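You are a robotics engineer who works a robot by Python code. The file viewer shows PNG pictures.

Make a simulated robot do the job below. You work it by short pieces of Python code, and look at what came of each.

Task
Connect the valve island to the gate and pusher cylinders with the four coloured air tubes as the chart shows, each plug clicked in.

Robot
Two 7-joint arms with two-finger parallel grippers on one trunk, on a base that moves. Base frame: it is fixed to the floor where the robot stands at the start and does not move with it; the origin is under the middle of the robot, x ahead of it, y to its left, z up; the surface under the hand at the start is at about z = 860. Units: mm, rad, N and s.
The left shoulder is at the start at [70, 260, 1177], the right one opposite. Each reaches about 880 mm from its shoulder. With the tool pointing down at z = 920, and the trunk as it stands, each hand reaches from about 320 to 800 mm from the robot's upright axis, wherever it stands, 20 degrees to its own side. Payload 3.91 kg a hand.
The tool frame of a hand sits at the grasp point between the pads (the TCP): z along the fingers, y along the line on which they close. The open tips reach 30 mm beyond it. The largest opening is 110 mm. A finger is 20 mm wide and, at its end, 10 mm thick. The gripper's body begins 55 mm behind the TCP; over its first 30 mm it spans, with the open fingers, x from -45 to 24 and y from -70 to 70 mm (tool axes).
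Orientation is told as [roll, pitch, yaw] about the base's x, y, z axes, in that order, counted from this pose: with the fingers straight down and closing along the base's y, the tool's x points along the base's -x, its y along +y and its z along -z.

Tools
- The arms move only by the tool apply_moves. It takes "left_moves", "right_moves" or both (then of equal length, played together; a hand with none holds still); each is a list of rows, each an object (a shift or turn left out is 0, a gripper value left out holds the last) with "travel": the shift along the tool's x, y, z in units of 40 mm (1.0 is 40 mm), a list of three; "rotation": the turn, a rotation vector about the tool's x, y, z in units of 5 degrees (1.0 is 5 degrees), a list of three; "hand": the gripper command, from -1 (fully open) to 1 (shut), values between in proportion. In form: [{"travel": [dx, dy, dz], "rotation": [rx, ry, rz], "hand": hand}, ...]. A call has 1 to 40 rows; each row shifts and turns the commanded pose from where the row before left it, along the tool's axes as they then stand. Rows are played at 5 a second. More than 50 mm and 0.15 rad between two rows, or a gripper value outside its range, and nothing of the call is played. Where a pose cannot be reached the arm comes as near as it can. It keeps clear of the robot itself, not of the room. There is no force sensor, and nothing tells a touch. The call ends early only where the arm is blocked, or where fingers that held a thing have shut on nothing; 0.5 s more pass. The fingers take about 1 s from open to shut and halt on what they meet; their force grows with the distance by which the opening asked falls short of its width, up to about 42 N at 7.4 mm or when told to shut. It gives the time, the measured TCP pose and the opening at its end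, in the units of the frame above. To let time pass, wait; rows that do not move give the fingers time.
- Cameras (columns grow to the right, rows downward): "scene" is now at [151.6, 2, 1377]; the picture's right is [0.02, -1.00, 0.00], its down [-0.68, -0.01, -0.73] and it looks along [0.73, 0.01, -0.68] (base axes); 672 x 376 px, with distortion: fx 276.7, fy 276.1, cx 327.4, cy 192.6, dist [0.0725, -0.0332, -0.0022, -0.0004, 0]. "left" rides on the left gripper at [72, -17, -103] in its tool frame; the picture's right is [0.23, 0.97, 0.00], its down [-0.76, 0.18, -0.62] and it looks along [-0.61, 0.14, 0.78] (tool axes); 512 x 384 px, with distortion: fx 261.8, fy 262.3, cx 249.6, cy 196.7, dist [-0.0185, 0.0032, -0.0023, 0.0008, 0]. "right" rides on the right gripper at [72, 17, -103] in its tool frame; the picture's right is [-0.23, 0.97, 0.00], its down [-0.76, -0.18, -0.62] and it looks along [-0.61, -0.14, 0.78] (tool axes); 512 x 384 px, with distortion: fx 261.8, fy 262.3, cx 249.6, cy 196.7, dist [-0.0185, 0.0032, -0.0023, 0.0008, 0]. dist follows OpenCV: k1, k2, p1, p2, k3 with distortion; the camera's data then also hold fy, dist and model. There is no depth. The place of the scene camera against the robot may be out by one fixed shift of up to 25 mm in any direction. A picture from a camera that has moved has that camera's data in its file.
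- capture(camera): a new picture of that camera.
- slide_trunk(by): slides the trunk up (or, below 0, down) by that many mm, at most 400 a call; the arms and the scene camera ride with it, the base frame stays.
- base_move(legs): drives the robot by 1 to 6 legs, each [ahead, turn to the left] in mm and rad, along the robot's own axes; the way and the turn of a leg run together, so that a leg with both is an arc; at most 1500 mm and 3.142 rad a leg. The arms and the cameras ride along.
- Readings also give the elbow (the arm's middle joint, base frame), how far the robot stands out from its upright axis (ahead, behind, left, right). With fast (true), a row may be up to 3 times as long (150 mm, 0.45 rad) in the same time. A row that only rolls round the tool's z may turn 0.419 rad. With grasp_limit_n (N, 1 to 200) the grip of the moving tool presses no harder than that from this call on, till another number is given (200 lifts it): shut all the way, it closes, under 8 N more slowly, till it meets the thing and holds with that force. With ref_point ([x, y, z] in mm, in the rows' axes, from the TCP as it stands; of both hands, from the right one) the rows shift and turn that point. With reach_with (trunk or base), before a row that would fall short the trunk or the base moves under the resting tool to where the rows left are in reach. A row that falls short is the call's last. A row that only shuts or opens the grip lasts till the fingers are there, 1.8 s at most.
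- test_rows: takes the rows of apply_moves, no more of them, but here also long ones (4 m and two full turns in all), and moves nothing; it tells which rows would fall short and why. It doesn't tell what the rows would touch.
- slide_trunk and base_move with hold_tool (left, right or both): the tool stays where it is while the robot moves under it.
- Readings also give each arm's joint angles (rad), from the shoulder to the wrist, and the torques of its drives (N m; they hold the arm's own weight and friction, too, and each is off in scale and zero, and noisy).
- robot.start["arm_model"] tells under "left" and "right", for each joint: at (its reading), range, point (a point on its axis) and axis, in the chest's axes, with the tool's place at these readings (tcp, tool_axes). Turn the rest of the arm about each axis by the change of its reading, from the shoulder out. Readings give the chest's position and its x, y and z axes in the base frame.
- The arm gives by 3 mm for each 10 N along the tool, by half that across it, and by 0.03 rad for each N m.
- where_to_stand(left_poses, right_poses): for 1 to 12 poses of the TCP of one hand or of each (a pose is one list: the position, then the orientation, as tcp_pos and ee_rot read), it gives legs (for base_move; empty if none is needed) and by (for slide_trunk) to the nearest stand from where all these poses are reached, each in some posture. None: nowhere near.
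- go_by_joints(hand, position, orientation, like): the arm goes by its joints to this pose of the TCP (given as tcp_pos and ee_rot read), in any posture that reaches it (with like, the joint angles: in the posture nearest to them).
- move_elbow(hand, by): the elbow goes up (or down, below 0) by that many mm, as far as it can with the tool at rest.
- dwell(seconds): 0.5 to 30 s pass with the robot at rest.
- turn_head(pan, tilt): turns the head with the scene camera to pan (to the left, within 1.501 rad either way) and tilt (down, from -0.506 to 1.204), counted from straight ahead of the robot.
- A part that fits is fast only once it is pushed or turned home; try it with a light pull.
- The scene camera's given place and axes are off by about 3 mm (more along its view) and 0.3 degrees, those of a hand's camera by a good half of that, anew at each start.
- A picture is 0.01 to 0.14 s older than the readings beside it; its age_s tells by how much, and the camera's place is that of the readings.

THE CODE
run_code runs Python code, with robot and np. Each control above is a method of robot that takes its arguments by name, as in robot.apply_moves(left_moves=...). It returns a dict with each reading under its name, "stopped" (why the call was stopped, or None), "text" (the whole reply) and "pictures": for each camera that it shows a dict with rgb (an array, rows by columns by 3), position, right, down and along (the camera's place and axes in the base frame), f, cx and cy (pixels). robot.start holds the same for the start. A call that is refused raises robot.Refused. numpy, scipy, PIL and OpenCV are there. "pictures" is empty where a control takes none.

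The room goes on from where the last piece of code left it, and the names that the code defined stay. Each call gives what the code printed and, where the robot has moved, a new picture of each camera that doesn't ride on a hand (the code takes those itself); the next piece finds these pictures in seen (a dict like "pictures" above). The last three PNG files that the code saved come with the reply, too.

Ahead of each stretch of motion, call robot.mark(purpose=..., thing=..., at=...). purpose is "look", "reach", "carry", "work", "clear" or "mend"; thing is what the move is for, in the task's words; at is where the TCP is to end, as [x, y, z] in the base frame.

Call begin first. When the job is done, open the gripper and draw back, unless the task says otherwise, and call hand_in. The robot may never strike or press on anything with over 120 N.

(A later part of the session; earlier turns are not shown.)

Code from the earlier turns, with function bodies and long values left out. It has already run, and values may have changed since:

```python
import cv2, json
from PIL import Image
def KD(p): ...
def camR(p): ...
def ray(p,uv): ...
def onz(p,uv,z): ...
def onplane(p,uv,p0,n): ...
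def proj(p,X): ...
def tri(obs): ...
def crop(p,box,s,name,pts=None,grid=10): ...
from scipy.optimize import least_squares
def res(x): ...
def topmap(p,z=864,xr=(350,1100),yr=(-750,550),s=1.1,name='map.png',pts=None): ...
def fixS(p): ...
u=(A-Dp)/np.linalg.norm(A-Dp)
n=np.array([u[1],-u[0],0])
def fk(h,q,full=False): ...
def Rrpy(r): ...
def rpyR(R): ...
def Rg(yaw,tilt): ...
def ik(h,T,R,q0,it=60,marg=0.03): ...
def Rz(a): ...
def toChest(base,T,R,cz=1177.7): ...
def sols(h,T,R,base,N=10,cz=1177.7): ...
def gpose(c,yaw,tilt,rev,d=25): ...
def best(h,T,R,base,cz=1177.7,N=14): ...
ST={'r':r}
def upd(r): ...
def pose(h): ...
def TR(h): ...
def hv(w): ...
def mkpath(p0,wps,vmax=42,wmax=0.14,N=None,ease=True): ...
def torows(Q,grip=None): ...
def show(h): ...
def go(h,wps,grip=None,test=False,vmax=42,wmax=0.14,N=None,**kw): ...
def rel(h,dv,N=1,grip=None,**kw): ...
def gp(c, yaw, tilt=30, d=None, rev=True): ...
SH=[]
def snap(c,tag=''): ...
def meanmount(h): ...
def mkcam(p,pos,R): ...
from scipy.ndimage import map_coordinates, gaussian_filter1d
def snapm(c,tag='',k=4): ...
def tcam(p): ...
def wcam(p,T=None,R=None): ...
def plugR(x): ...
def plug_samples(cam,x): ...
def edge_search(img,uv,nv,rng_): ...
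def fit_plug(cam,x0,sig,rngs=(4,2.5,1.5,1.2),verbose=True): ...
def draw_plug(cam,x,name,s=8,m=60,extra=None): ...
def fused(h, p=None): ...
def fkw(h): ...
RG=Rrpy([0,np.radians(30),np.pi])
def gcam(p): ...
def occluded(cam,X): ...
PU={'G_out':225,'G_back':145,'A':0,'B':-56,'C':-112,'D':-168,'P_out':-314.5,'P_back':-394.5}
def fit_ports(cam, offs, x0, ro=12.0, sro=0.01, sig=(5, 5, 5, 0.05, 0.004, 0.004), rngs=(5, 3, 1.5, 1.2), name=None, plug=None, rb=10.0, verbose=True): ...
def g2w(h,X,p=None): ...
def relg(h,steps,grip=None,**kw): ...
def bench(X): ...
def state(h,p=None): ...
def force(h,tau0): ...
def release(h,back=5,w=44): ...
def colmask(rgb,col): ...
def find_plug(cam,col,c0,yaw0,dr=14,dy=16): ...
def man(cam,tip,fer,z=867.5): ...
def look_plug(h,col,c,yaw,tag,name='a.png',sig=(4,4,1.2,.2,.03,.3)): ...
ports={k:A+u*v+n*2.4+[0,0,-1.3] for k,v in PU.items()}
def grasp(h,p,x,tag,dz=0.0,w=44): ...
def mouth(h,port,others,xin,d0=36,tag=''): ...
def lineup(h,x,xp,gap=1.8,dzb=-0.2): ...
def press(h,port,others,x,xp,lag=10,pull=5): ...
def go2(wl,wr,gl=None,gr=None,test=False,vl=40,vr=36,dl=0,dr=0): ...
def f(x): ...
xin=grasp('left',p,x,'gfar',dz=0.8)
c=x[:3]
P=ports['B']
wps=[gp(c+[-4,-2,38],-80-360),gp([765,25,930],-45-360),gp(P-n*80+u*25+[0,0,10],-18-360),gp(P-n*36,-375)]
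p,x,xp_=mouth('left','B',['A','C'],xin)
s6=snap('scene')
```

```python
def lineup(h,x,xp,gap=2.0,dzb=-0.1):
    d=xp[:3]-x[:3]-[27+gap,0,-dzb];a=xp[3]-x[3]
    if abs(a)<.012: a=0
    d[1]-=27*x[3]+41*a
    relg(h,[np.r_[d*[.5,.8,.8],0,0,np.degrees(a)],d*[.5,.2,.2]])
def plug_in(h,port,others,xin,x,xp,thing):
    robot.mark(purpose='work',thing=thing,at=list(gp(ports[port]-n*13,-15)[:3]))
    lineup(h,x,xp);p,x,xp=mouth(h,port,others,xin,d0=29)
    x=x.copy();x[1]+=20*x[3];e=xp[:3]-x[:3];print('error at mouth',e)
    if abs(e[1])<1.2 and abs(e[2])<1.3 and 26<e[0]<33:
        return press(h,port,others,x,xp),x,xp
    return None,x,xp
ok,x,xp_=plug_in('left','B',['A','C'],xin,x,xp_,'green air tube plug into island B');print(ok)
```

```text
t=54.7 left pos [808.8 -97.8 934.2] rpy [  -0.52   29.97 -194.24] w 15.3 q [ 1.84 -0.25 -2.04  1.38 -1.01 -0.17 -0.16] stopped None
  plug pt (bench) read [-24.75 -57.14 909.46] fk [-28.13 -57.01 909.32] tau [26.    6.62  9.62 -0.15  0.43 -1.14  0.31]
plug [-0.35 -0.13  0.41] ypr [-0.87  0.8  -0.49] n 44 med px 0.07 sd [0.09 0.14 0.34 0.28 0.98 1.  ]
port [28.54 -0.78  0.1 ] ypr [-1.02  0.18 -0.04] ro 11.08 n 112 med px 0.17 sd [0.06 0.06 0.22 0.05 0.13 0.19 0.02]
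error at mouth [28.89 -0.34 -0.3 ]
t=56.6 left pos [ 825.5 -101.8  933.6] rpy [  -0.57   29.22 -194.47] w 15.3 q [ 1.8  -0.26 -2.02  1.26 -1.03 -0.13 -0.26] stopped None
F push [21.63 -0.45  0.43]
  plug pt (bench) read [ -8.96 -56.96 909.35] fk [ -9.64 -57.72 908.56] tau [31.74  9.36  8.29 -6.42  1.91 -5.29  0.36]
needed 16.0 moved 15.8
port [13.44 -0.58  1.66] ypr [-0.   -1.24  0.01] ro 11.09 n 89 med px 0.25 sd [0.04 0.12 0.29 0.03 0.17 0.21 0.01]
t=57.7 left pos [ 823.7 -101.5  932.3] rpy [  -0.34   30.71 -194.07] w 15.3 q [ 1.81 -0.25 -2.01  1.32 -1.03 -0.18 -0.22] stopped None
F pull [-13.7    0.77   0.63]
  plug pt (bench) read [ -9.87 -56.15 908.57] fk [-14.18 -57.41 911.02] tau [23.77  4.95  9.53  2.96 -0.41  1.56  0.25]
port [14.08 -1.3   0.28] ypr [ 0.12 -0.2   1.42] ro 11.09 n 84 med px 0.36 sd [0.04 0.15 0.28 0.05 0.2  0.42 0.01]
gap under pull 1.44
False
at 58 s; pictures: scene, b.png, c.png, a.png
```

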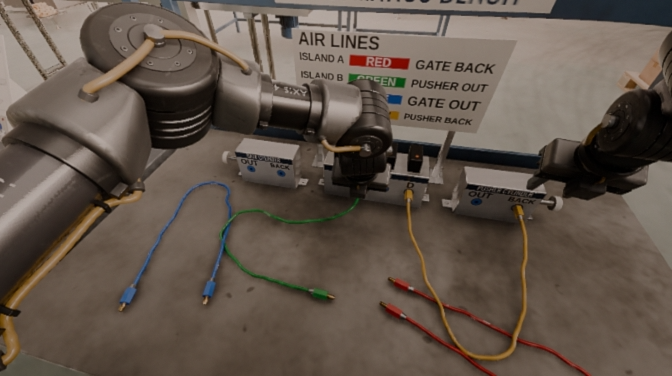

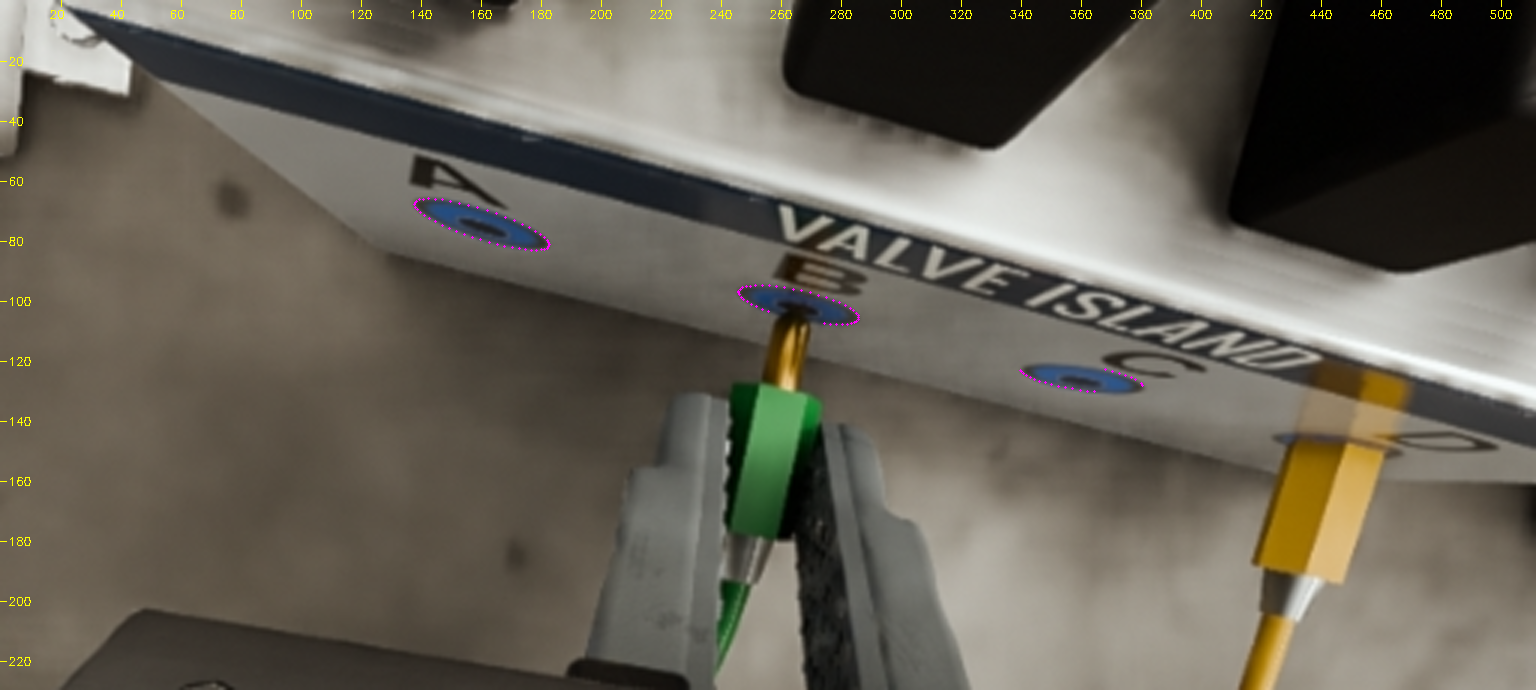

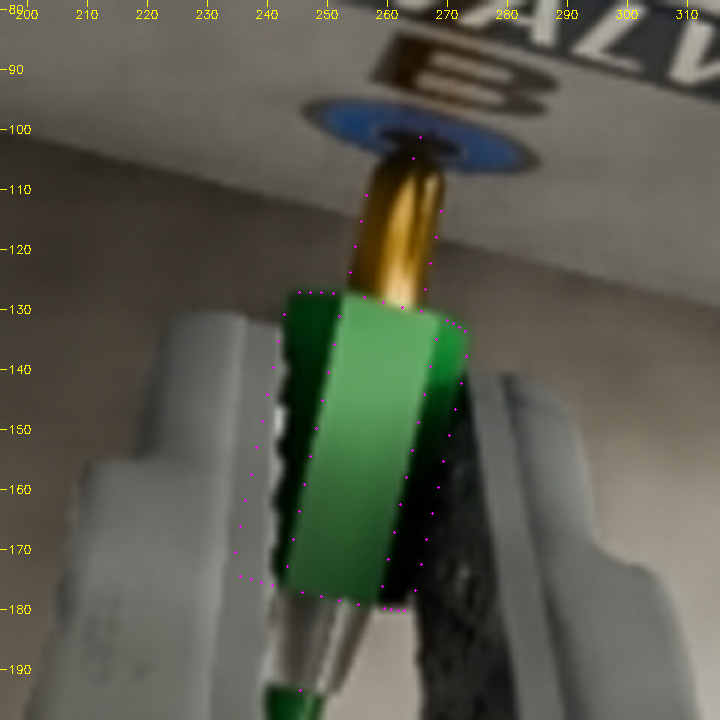

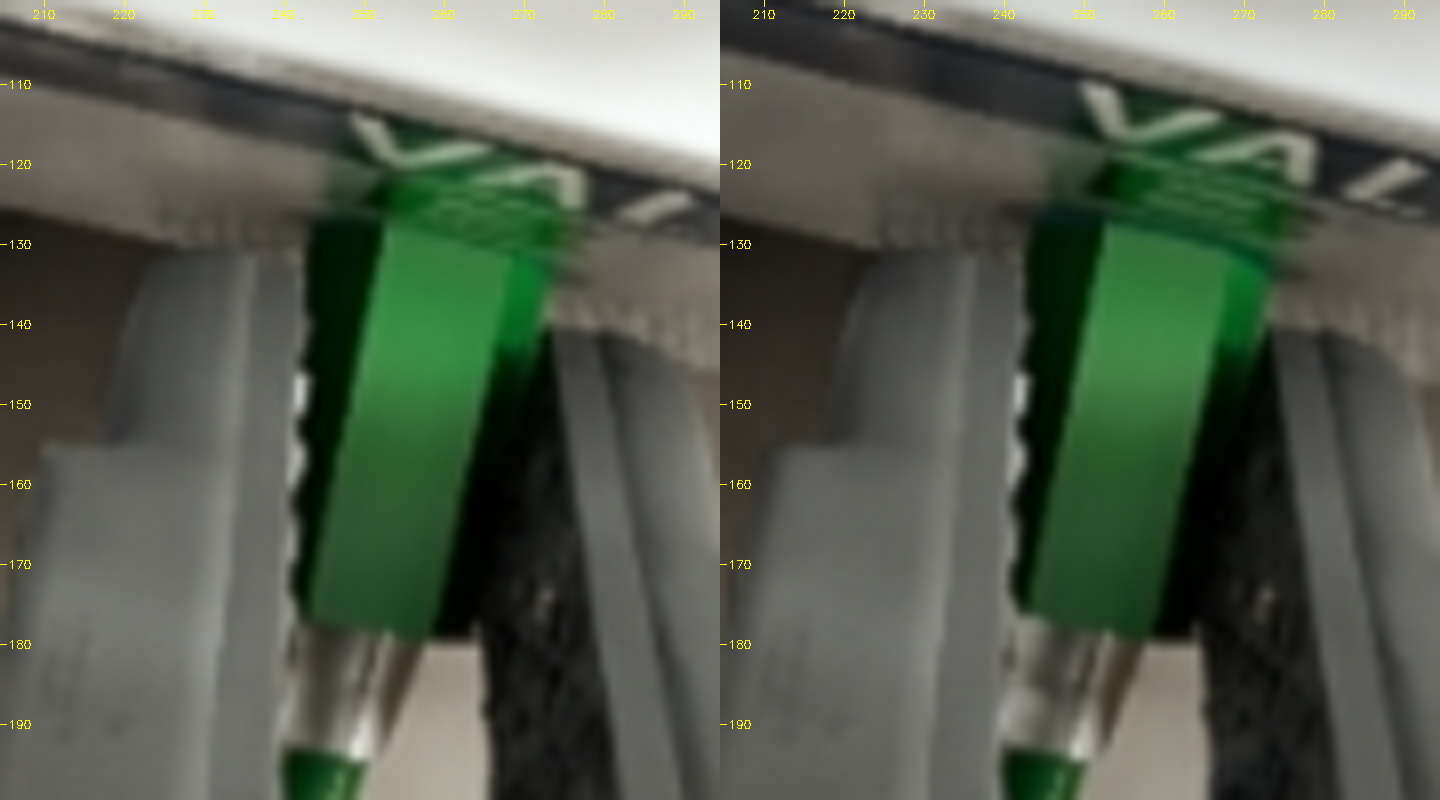

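```python
for q,pt in ((SH[-2],-.011),(SH[-1],.014)):
    print(q['tag']);cam=gcam(q)
    x2=fit_ports(cam,[0,56,-56],[12.8,-.5,.2,-.018,pt,0],ro=11.09,plug=x,sig=(3,3,1,.02,.004,.004),name='b.png')
    xg=fit_plug(cam,xin,[3,3,.3,.1,.02,.05],rngs=(1.5,1.2))
    x0=np.r_[x2[:3]+plugR(x2)@[-13,-112,0],x2[3:]];xy=fit_plug(cam,x0,[3,3,.5,.05,.01,.05],rngs=(2,1.5,1.2))
    print('green',plugR(x2).T@(xg[:3]-x2[:3]),'yellow',plugR(x2).T@(xy[:3]-x2[:3]))
```

```text
home_B
port [12.62 -0.26  0.89] ypr [-0.92 -0.84  0.05] ro 11.09 n 108 med px 0.16 sd [0.03 0.08 0.2  0.03 0.14 0.2  0.01]
plug [-0.03 -0.25  0.55] ypr [-0.12 -3.36 -1.72] n 45 med px 0.09 sd [0.12 0.14 0.28 0.35 1.3  1.06]
plug [  -2.79 -112.81    0.72] ypr [-1.55 -0.63 -1.22] n 49 med px 0.09 sd [0.1  0.34 0.38 0.6  0.59 0.38]
green [-12.65  -0.2   -0.15] yellow [ -13.6  -112.79    0.13]
pull_B
port [12.95 -0.21  0.81] ypr [-1.19  0.48 -0.05] ro 11.09 n 115 med px 0.12 sd [0.03 0.07 0.16 0.03 0.14 0.17 0.01]
plug [-0.42  0.11  0.44] ypr [-0.5   1.07  1.27] n 41 med px 0.12 sd [0.08 0.17 0.26 0.3  0.8  1.29]
plug [  -2.95 -112.25    1.39] ypr [-1.55  0.7  -1.27] n 49 med px 0.11 sd [0.11 0.41 0.46 0.6  0.6  0.38]
green [-13.37   0.04  -0.48] yellow [ -13.56 -112.35    0.38]
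at 58 s; pictures: b.png
```

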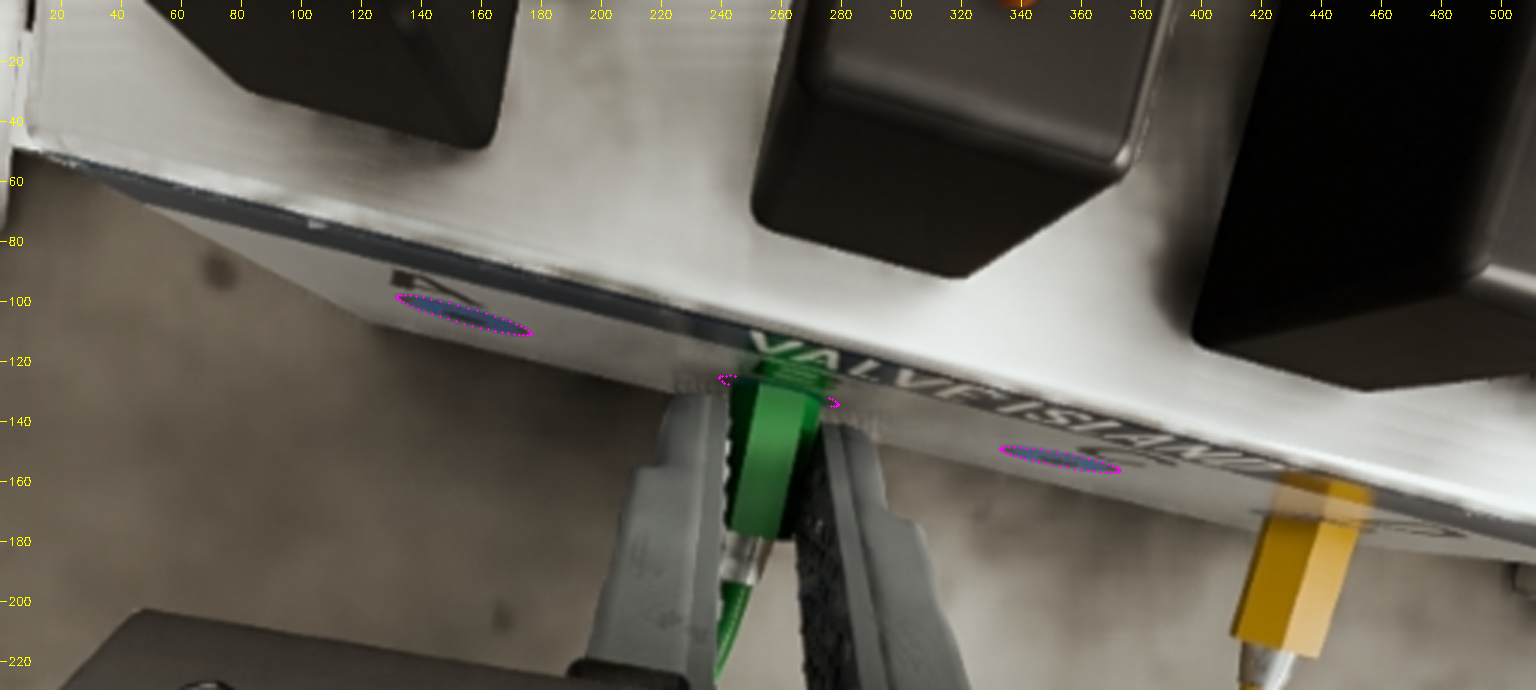

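```python
robot.mark(purpose='clear',thing='green air tube plug in island B',at=list(pose('left')[:3]))
release('left')
s7=snap('scene');crop(s7,(100,170,420,330),4.5,'a.png',grid=10)
c=np.array([622,209,867.5]);yaw=-180;PB=ports['B'];P=ports['C']
wps=[gp(PB-n*30+[0,0,42],-375),gp([730,40,985],-368,tilt=5),gp(c+[0,0,45],yaw,rev=False)]
carry=[gp(c+[0,-10,45],-170,rev=False),gp([640,110,940],-130,rev=False),gp([690,-30,945],-80,rev=False),gp(P-n*88+u*6+[0,0,18],-28,rev=False),gp(P-n*40,-15,rev=False)]
t=go('left',wps+[gp(c,yaw,rev=False)],test=True)
t=go('left',wps+[gp(c,yaw,rev=False)]+carry+[gp(P-n*2,-15,rev=False)],test=True)
```

```text
t=58.5 left pos [ 822.5 -101.5  932.4] rpy [  -0.34   30.19 -193.9 ] w 44.2 q [ 1.81 -0.25 -2.01  1.3  -1.03 -0.17 -0.23] stopped None
13 rows: every row is in reach
35 rows: every row is in reach
at 59 s; pictures: scene, a.png
```

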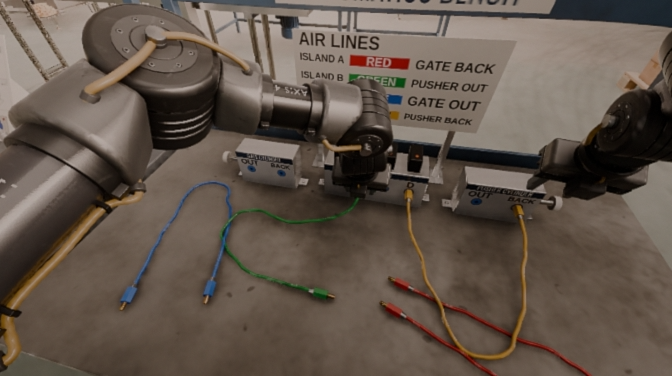

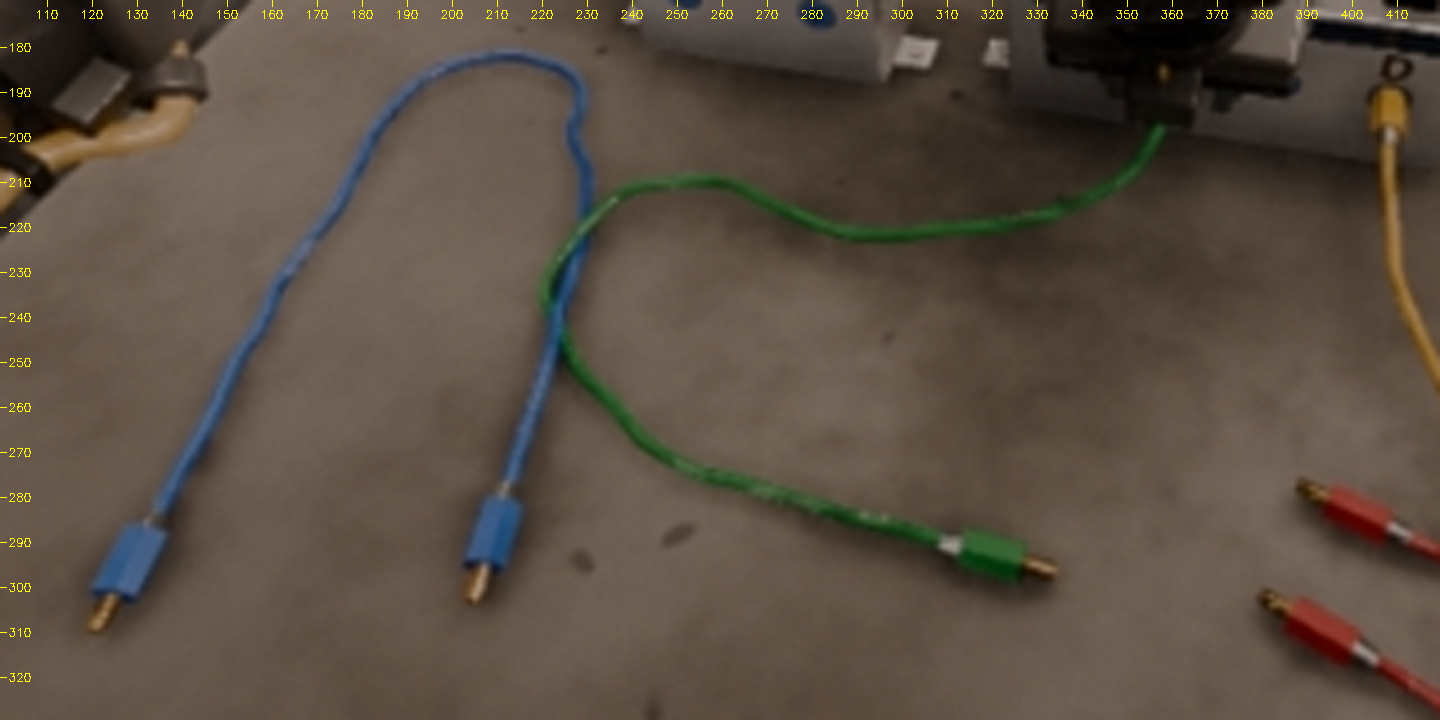

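```python
c,yw=man(s7,(204.3,303.6),(212.7,276.7));yaw=yw-360 if yw>0 else yw
wps=[gp(PB-n*30+[0,0,42],-375),gp([730,40,985],-368,tilt=5),gp(c+[8,0,45],yaw,rev=False)]
robot.mark(purpose='reach',thing='blue air tube, right plug',at=list(gp(c,yaw,rev=False)[:3]))
go('left',wps,grip=44,vmax=36)
_gp=gp;REV=True
def gp(c,yaw,tilt=30,d=None,rev=None): return _gp(c,yaw,tilt,d,REV if rev is None else rev)
def setgrip(rev):
    global REV,RG
    REV=rev;RG=Rrpy([0,np.radians(30),np.pi]) if rev else Rrpy([0,-np.radians(30),0])
setgrip(False)
p,x=look_plug('left','blue',c,yaw,'pre_br')
```

```text
man [620.37 207.37 867.5 ] 178.3 52.4
t=61.6 left pos [645.1 203.8 939.8] rpy [  -0.17  -30.14 -181.64] w 44.2 q [ 1.88  0.38 -2.1   1.78 -1.27  0.7  -0.3 ] stopped None
coarse 0.99 [618.87 204.37 867.5 ] -179.6694533484617
plug [620.4  203.69 867.41] ypr [-182.7     1.85    0.27] n 58 med px 0.12 sd [0.62 0.07 0.53 0.25 0.43 0.52]
at 62 s; pictures: scene, a.png
```

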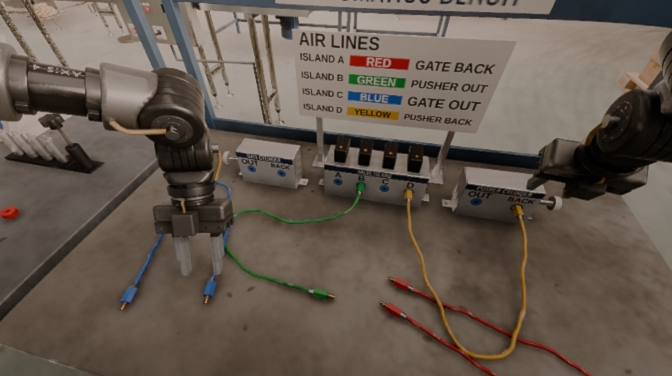

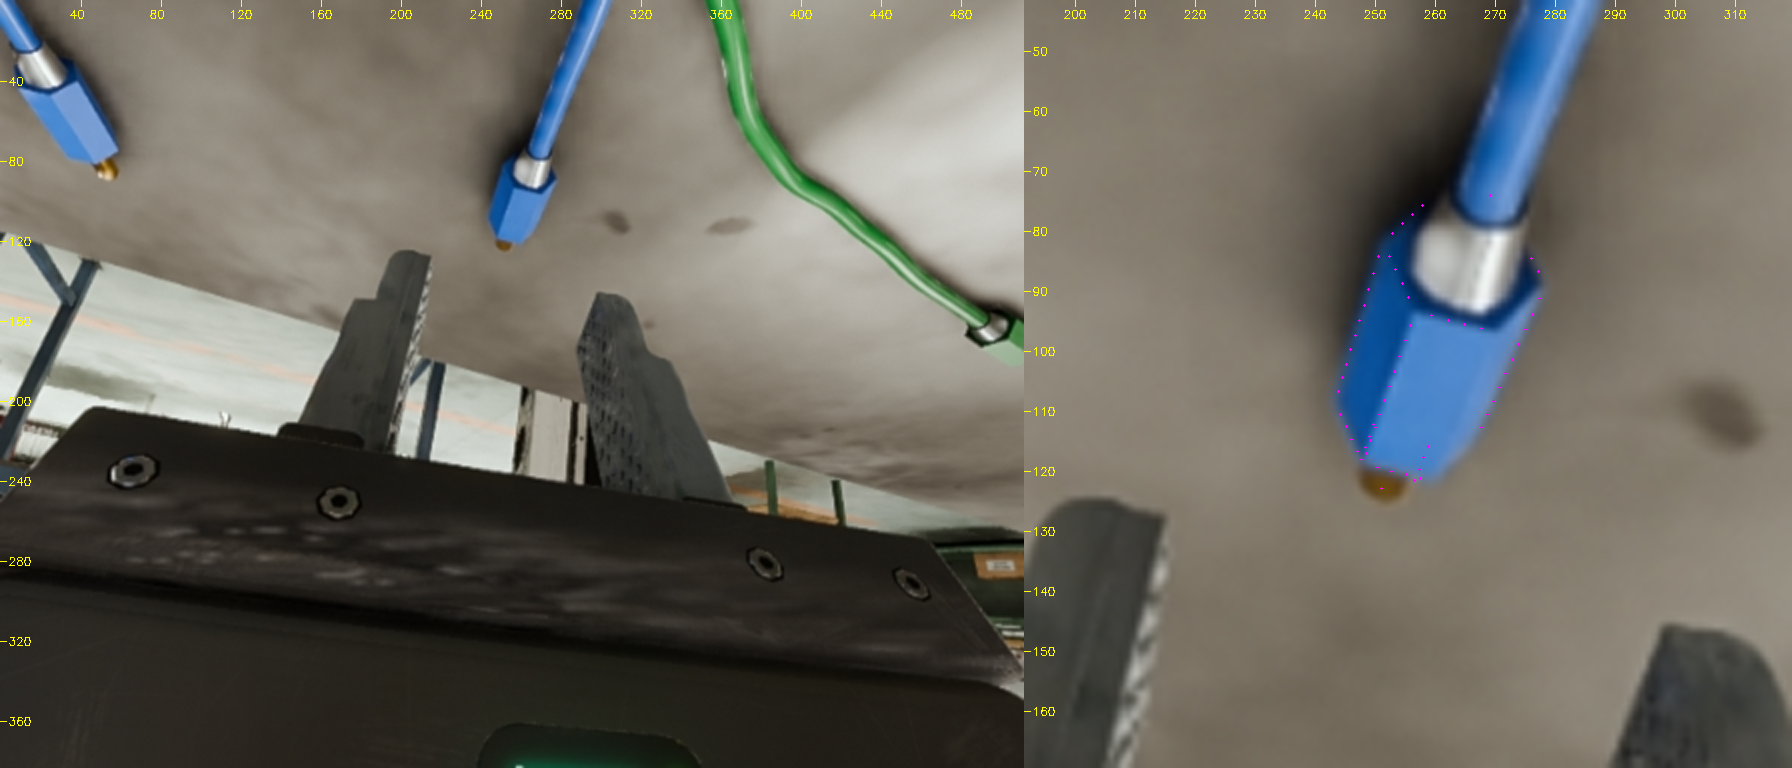

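```python
c=x[:3];xin=grasp('left',p,x,'br',dz=-0.5)
if xin is not None:
    q=SH[-1];xin=fit_plug(gcam(q),xin,[3,3,3,.1,.1,.2],rngs=(2,1.5,1.2));draw_plug(gcam(q),xin,'a.png')
carry=[gp(c+[0,-10,45],-172),gp([640,110,940],-130),gp([690,-30,945],-80),gp(P-n*95+u*6+[0,0,18],-28),gp(P-n*50,-15)]
t=go('left',carry+[gp(P-n*2,-15)],test=True,vmax=30)
```

```text
t=62.8 left pos [633.5 206.5 891.3] rpy [  -0.06  -30.25 -182.73] w 44.2 q [ 1.8   0.38 -2.15  1.79 -1.2   0.61 -0.29] stopped None
plug [ 4.66  0.53 -2.47] ypr [ 3.42  1.12 -8.82] n 34 med px 0.36 sd [1.71 0.29 0.94 0.53 0.58 0.97]
  plug pt (bench) read [-300.78  188.04  867.37] fk [-303.78  187.24  867.22] tau [25.14  4.15  8.79  0.2   0.11 -0.39  0.22]
25 rows: every row is in reach
at 63 s; pictures: scene, a.png
```

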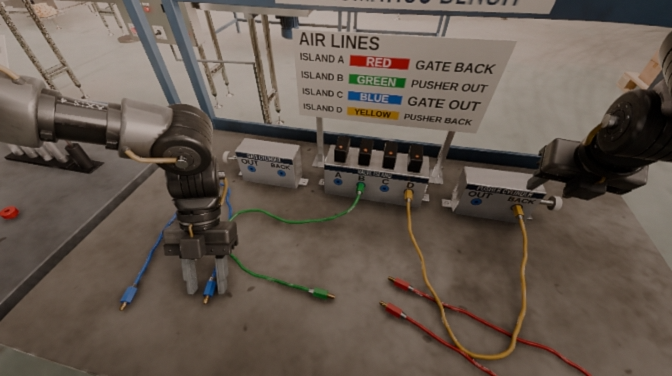

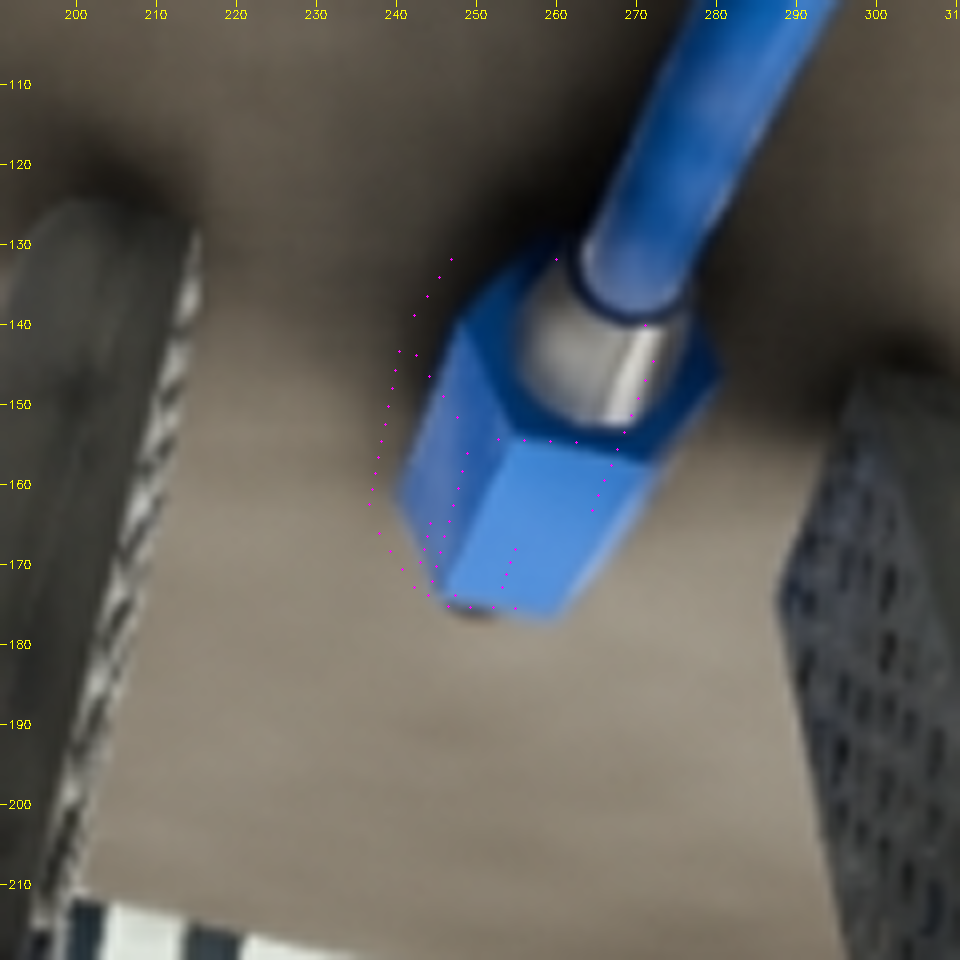

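```python
q=SH[-1];xg=fit_plug(gcam(q),[0,-2.7,0,0,.03,0],[3,3,2,.1,.05,.1],rngs=(2.5,2,1.5,1.2));draw_plug(gcam(q),xg,'b.png',s=6)
if abs(xg[0])<2 and abs(xg[1])<3.5 and abs(xg[2])<1.8:
    rel('left',[0,0,0],grip=0)
    q=snapm('left','grip_br');xin=fit_plug(gcam(q),[xg[0],0,xg[2],0,xg[4],0],[3,3,3,.1,.1,.2],rngs=(2,1.5,1.2));draw_plug(gcam(q),xin,'a.png')
```

```text
plug [ 7.14 -1.72 -4.23] ypr [-0.25  1.11  1.77] n 31 med px 0.23 sd [1.39 0.22 0.81 0.46 0.67 0.85]
at 63 s; pictures: b.png
```

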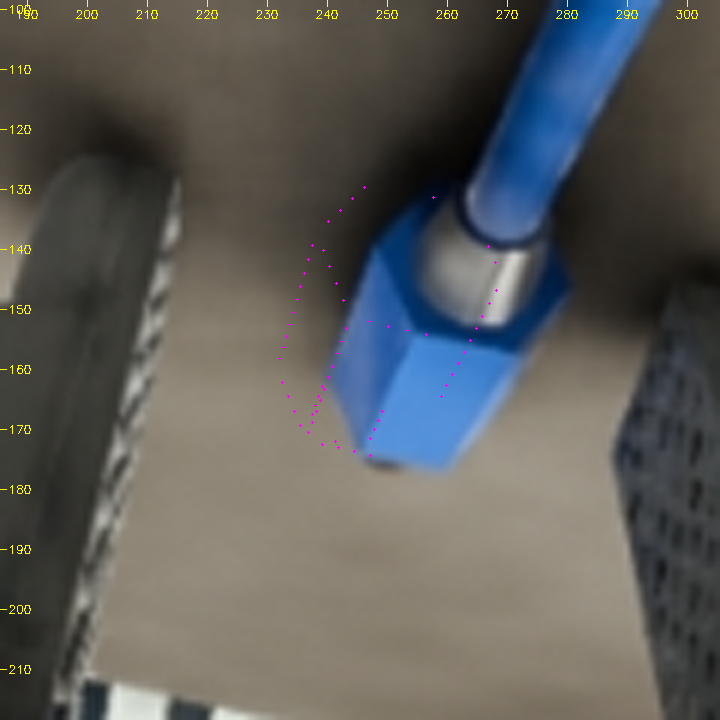

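```python
xg=fit_plug(gcam(q),[0,2.8,0,0,.03,0],[3,3,2,.1,.05,.1],rngs=(2.5,2,1.5,1.2));draw_plug(gcam(q),xg,'b.png',s=6)
if abs(xg[0])<2 and abs(xg[1])<3.8 and abs(xg[2])<1.8:
    rel('left',[0,0,0],grip=0)
    q=snapm('left','grip_br');xin=fit_plug(gcam(q),[xg[0],0,xg[2],0,xg[4],0],[3,3,3,.1,.1,.2],rngs=(2,1.5,1.2));draw_plug(gcam(q),xin,'a.png')
```

```text
plug [ 0.38  3.   -0.36] ypr [ 0.19  2.11 -0.52] n 53 med px 0.07 sd [0.72 0.1  0.4  0.2  0.32 0.43]
t=63.5 left pos [633.  207.  891.2] rpy [   0.06  -30.25 -182.73] w 15.3 q [ 1.8   0.38 -2.14  1.8  -1.2   0.61 -0.29] stopped None
plug [-1.4   0.07  1.06] ypr [0.18 2.82 0.35] n 20 med px 0.05 sd [0.79 0.24 0.45 1.02 0.37 0.93]
at 64 s; pictures: scene, b.png, a.png
```

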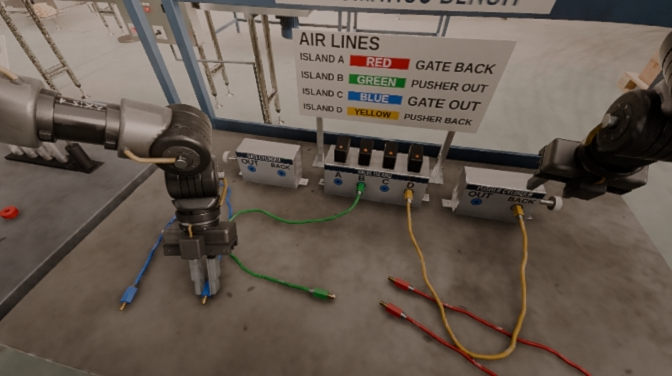

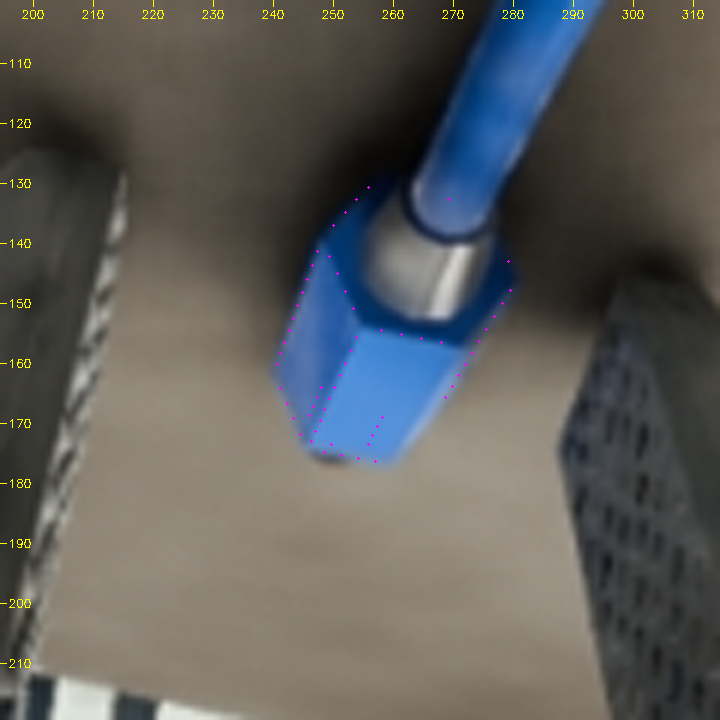

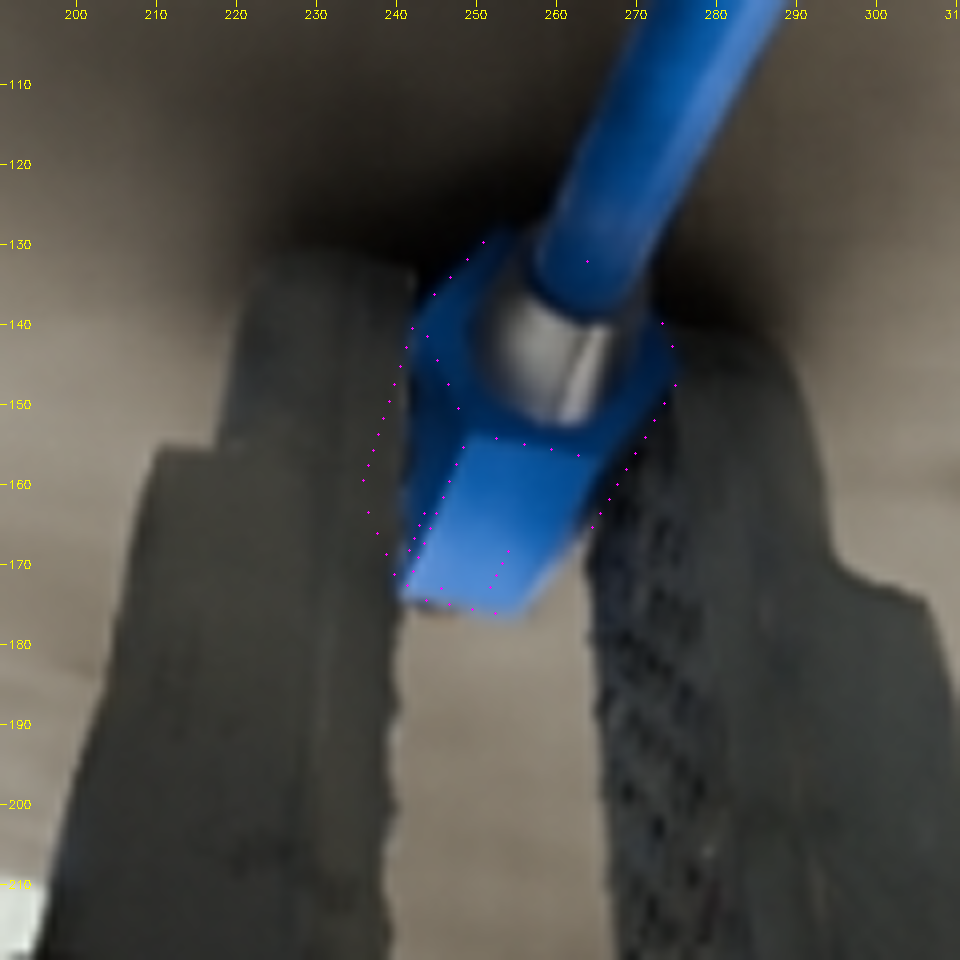

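```python
RG=Rrpy([0,-np.radians(32.2),0]);xin=np.array([0.2,0,-0.15,0,0,0])
xin=fit_plug(gcam(q),xin,[.4,1,.4,.05,.05,.1],rngs=(1.5,1.2))
carry=[gp(c+[0,-10,45],-172),gp([640,110,940],-130),gp([690,-30,945],-80,tilt=31),gp(P-n*98+u*6+[0,0,18],-28,tilt=32.2),gp(P-n*52,-15,tilt=32.2)]
t=go('left',carry+[gp(P-n*2,-15,tilt=32.2)],test=True,vmax=30)
if 'every row is in reach' in t['text']:
    robot.mark(purpose='carry',thing='blue air tube plug to island C',at=list(gp(P-n*13,-15)[:3]))
    go('left',carry,vmax=30,wmax=.13)
    p=snapm('left','pre_C');state('left',p);crop(p,(0,0,512,300),3,'b.png',grid=20,pts=proj(wcam(p),[ports[k] for k in 'ABCD']))
    s8=snap('scene');topmap(s8,xr=(450,1000),yr=(-300,520),s=1.6,name='a.png');print(ST['r']['text'])
```

```text
plug [0.04 0.21 0.23] ypr [0.09 0.26 0.12] n 21 med px 0.07 sd [0.4  0.18 0.21 0.8  0.33 0.89]
25 rows: every row is in reach
t=68.8 left pos [ 769.5 -142.9  933. ] rpy [  0.   -32.26 -15.41] w 15.3 q [ 1.68 -0.3  -1.76  1.35 -1.26 -0.4   2.93] stopped None
  plug pt (bench) read [ -49.75 -111.35  909.3 ] fk [ -52.94 -112.05  909.26] tau [25.08  5.01 11.2   0.99  0.5  -1.21  0.14]
time: 68.8
left_tcp_pos: [769.5, -142.9, 933.0]
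left_ee_rot: [0.0, -0.563, -0.269]
left_grip_width: 15.3
left_joint angles: [1.679, -0.298, -1.765, 1.347, -1.262, -0.401, 2.934]
left_joint torques: [25.08, 5.01, 11.2, 0.99, 0.5, -1.21, 0.14]
left_elbow: [639.0, 124.4, 1207.8]
right_tcp_pos: [703.6, -413.8, 1034.1]
right_ee_rot: [0.001, 0.52, 2.706]
right_grip_width: 44.5
right_joint angles: [2.346, 0.958, -2.272, 2.283, -1.316, -0.225, 0.084]
right_joint torques: [13.96, -7.68, 6.91, -2.49, -0.1, -0.59, 0.09]
right_elbow: [475.3, -557.1, 1326.8]
left joints allow a turn about the tool's z of: [1.92, -0.175]
trunk travel left (down, up): [-688.0, 252.0]
robot x, y, heading: [216.7, 0.1, 0.003]
stands out: [577.0, 284.0, 331.0, 634.0]
chest position: [218.8, -0.9, 1178.1]
chest axes: [[1.0, 0.0052, -0.0001], [-0.0052, 1.0, 0.0], [0.0, 0.0, 1.0]]
head pan, tilt: [-0.052, 0.782]
at 69 s; pictures: scene, b.png, a.png
```

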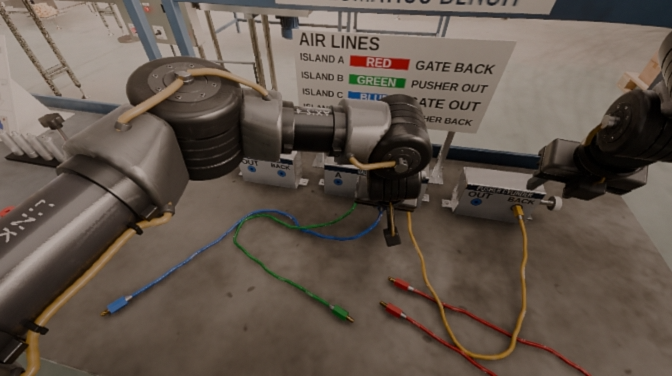

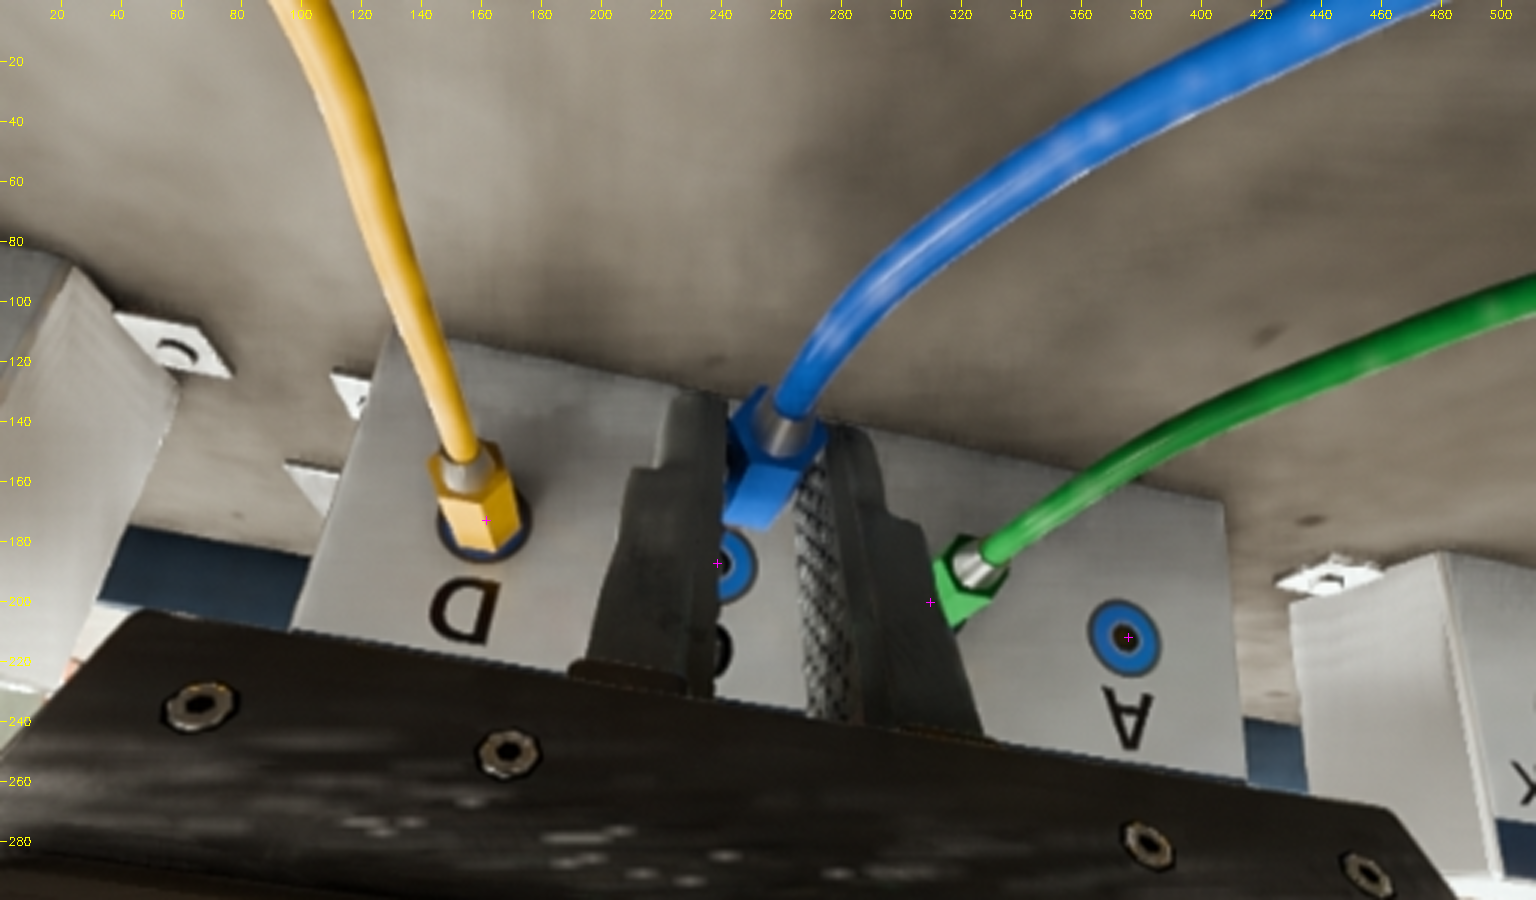

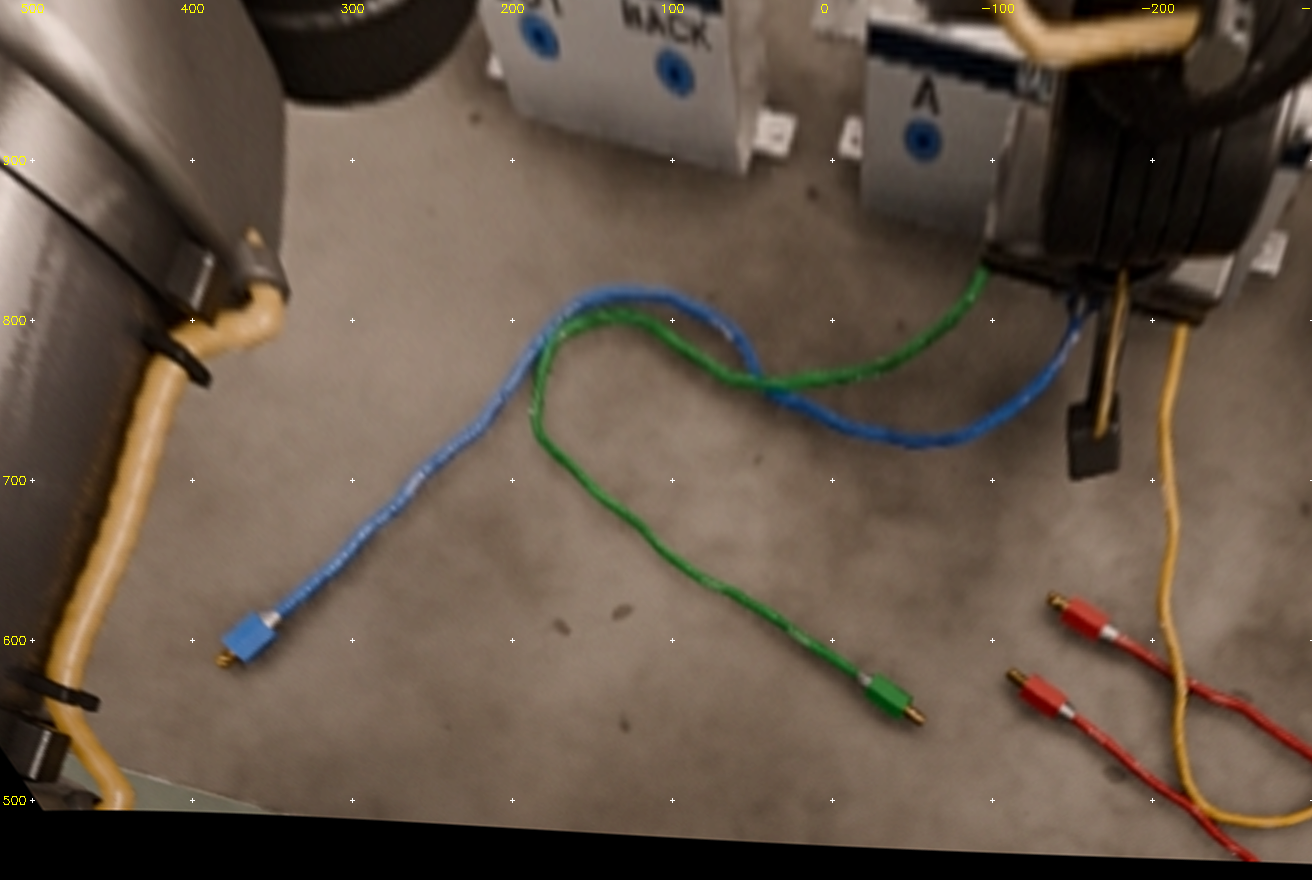

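```python
def fit_ports(cam,offs,x0,ro=11.09,sro=0.01,sig=(5,5,5,.05,.004,.004),name=None,plug=None,seated=(),coarse=True,verbose=True):
    img=cam['rgb'].astype(float);x=np.r_[x0,ro];xp=x.copy();sig=np.r_[sig,sro]
    blue=(255*(img[...,2]-img[...,0])/(img.sum(2)+20)).clip(0)
    a=np.linspace(0,2*np.pi,48,endpoint=False);a=np.tile(a,len(offs));o=np.repeat(offs,48)
    def pts(y,a,r=None):
        r=y[6] if r is None else r
        return np.c_[0*a,o+r*np.cos(a),r*np.sin(a)]@plugR(y).T+y[:3]
    def free(X,y):
        ok=~occluded(cam,X);d=X-cam['position'];d/=np.linalg.norm(d,axis=1)[:,None]
        for pl in ([plug] if plug is not None else [])+[np.r_[y[:3]+plugR(y)@[-13,k,0],y[3:6]] for k in seated]:
            R=plugR(pl);oo=R.T@(cam['position']-pl[:3]);dd=d@R;t0=np.linalg.norm(oo)
            for t in np.arange(t0-35,t0+35,.7):
                Q=oo+dd*t;rr=np.hypot(Q[:,1],Q[:,2]);ok&=~(((np.abs(Q[:,0])<13.6)&(rr<9.6))|((Q[:,0]>0)&(Q[:,0]<27.8)&(rr<4.5)))
        return ok
    if coarse:
        bestv=-1e9;m=free(np.vstack([pts(x,a,6.5),pts(x,a,8.5)]),x)
        for dx in np.arange(-6,6.1,.5):
            for dy in np.arange(-5,5.1,.5):
                y=x.copy();y[:3]+=plugR(x)@[dx,dy,0];uv=proj(cam,np.vstack([pts(y,a,6.5),pts(y,a,8.5)])[m])
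                v=map_coordinates(blue,[uv[:,1],uv[:,0]],order=1,mode='nearest').sum()
                if v>bestv: bestv=v;yb=y
        x=yb
    for rg in (2,2,1.5,1.2):
        X=pts(x,a);uv=proj(cam,X);tv=proj(cam,pts(x,a+.01))-uv;tv/=np.linalg.norm(tv,axis=1)[:,None];nv=np.c_[-tv[:,1],tv[:,0]]
        e,st=edge_search(img.mean(2,keepdims=True),uv,nv,rg);ok=(st>4)&(uv[:,0]>3)&(uv[:,1]>3)&(uv[:,0]<img.shape[1]-4)&free(X,x)
        def f(y): return np.r_[(((proj(cam,pts(y,a))-e)*nv).sum(1))[ok]/0.3,(y-xp)/sig]
        s=least_squares(f,x,loss='soft_l1',x_scale=[1,1,1,.02,.02,.02,.3]);x=s.x
    if verbose: print('port',x[:3],'ypr',np.degrees(x[3:6]),'n',ok.sum(),'med px',round(float(np.median(np.abs(s.fun[:-7]))*.3),2),'sd',np.sqrt(np.diag(np.linalg.inv(s.jac.T@s.jac)))[:6]*[1,1,1,57,57,57])
    if name:
        im=crop(cam,(0,0,512,250),3,None,grid=20)
        for a_,b_ in proj(cam,pts(x,a))[ok]: cv2.circle(im,(int(round((a_+.5)*3)),int(round((b_+.5)*3))),1,(255,0,255),-1)
        Image.fromarray(im).save(name)
    return x[:6]
DONE=['P_back','D','B']
def mouth(h,port,others,xin,d0=36,yaw0=0,sigp=(3,3,.5,.1,.05,.1)):
    p=snapm(h,'mouth_'+port);cam=gcam(p);state(h,p)
    x=fit_plug(cam,xin,sigp,rngs=(2,1.5,1.2))
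    xp=fit_ports(cam,[0]+[PU[k]-PU[port] for k in others],[d0,0,0,yaw0,0,0],name='b.png',plug=x,seated=[PU[k]-PU[port] for k in others if k in DONE])
    draw_plug(cam,x,'c.png',s=5,extra=proj(cam,[xp[:3]]));return p,x,xp
SP=(.3,1,1,.05,.05,.1)
p,x,xp_=mouth('left','C',['A','D'],xin,d0=53,sigp=SP)
```

```text
plug pt (bench) read [ -49.77 -111.34  909.29] fk [ -52.94 -112.05  909.26] tau [25.08  5.01 11.2   0.99  0.5  -1.21  0.14]
plug [0.03 0.27 0.16] ypr [-0.65  0.48  0.55] n 21 med px 0.09 sd [0.29 0.19 0.17 0.81 0.36 0.85]
port [53.34 -0.89  0.47] ypr [ 0.51 -0.09  0.05] n 93 med px 0.06 sd [0.19 0.05 0.07 0.12 0.23 0.05]
at 69 s; pictures: b.png, c.png
```

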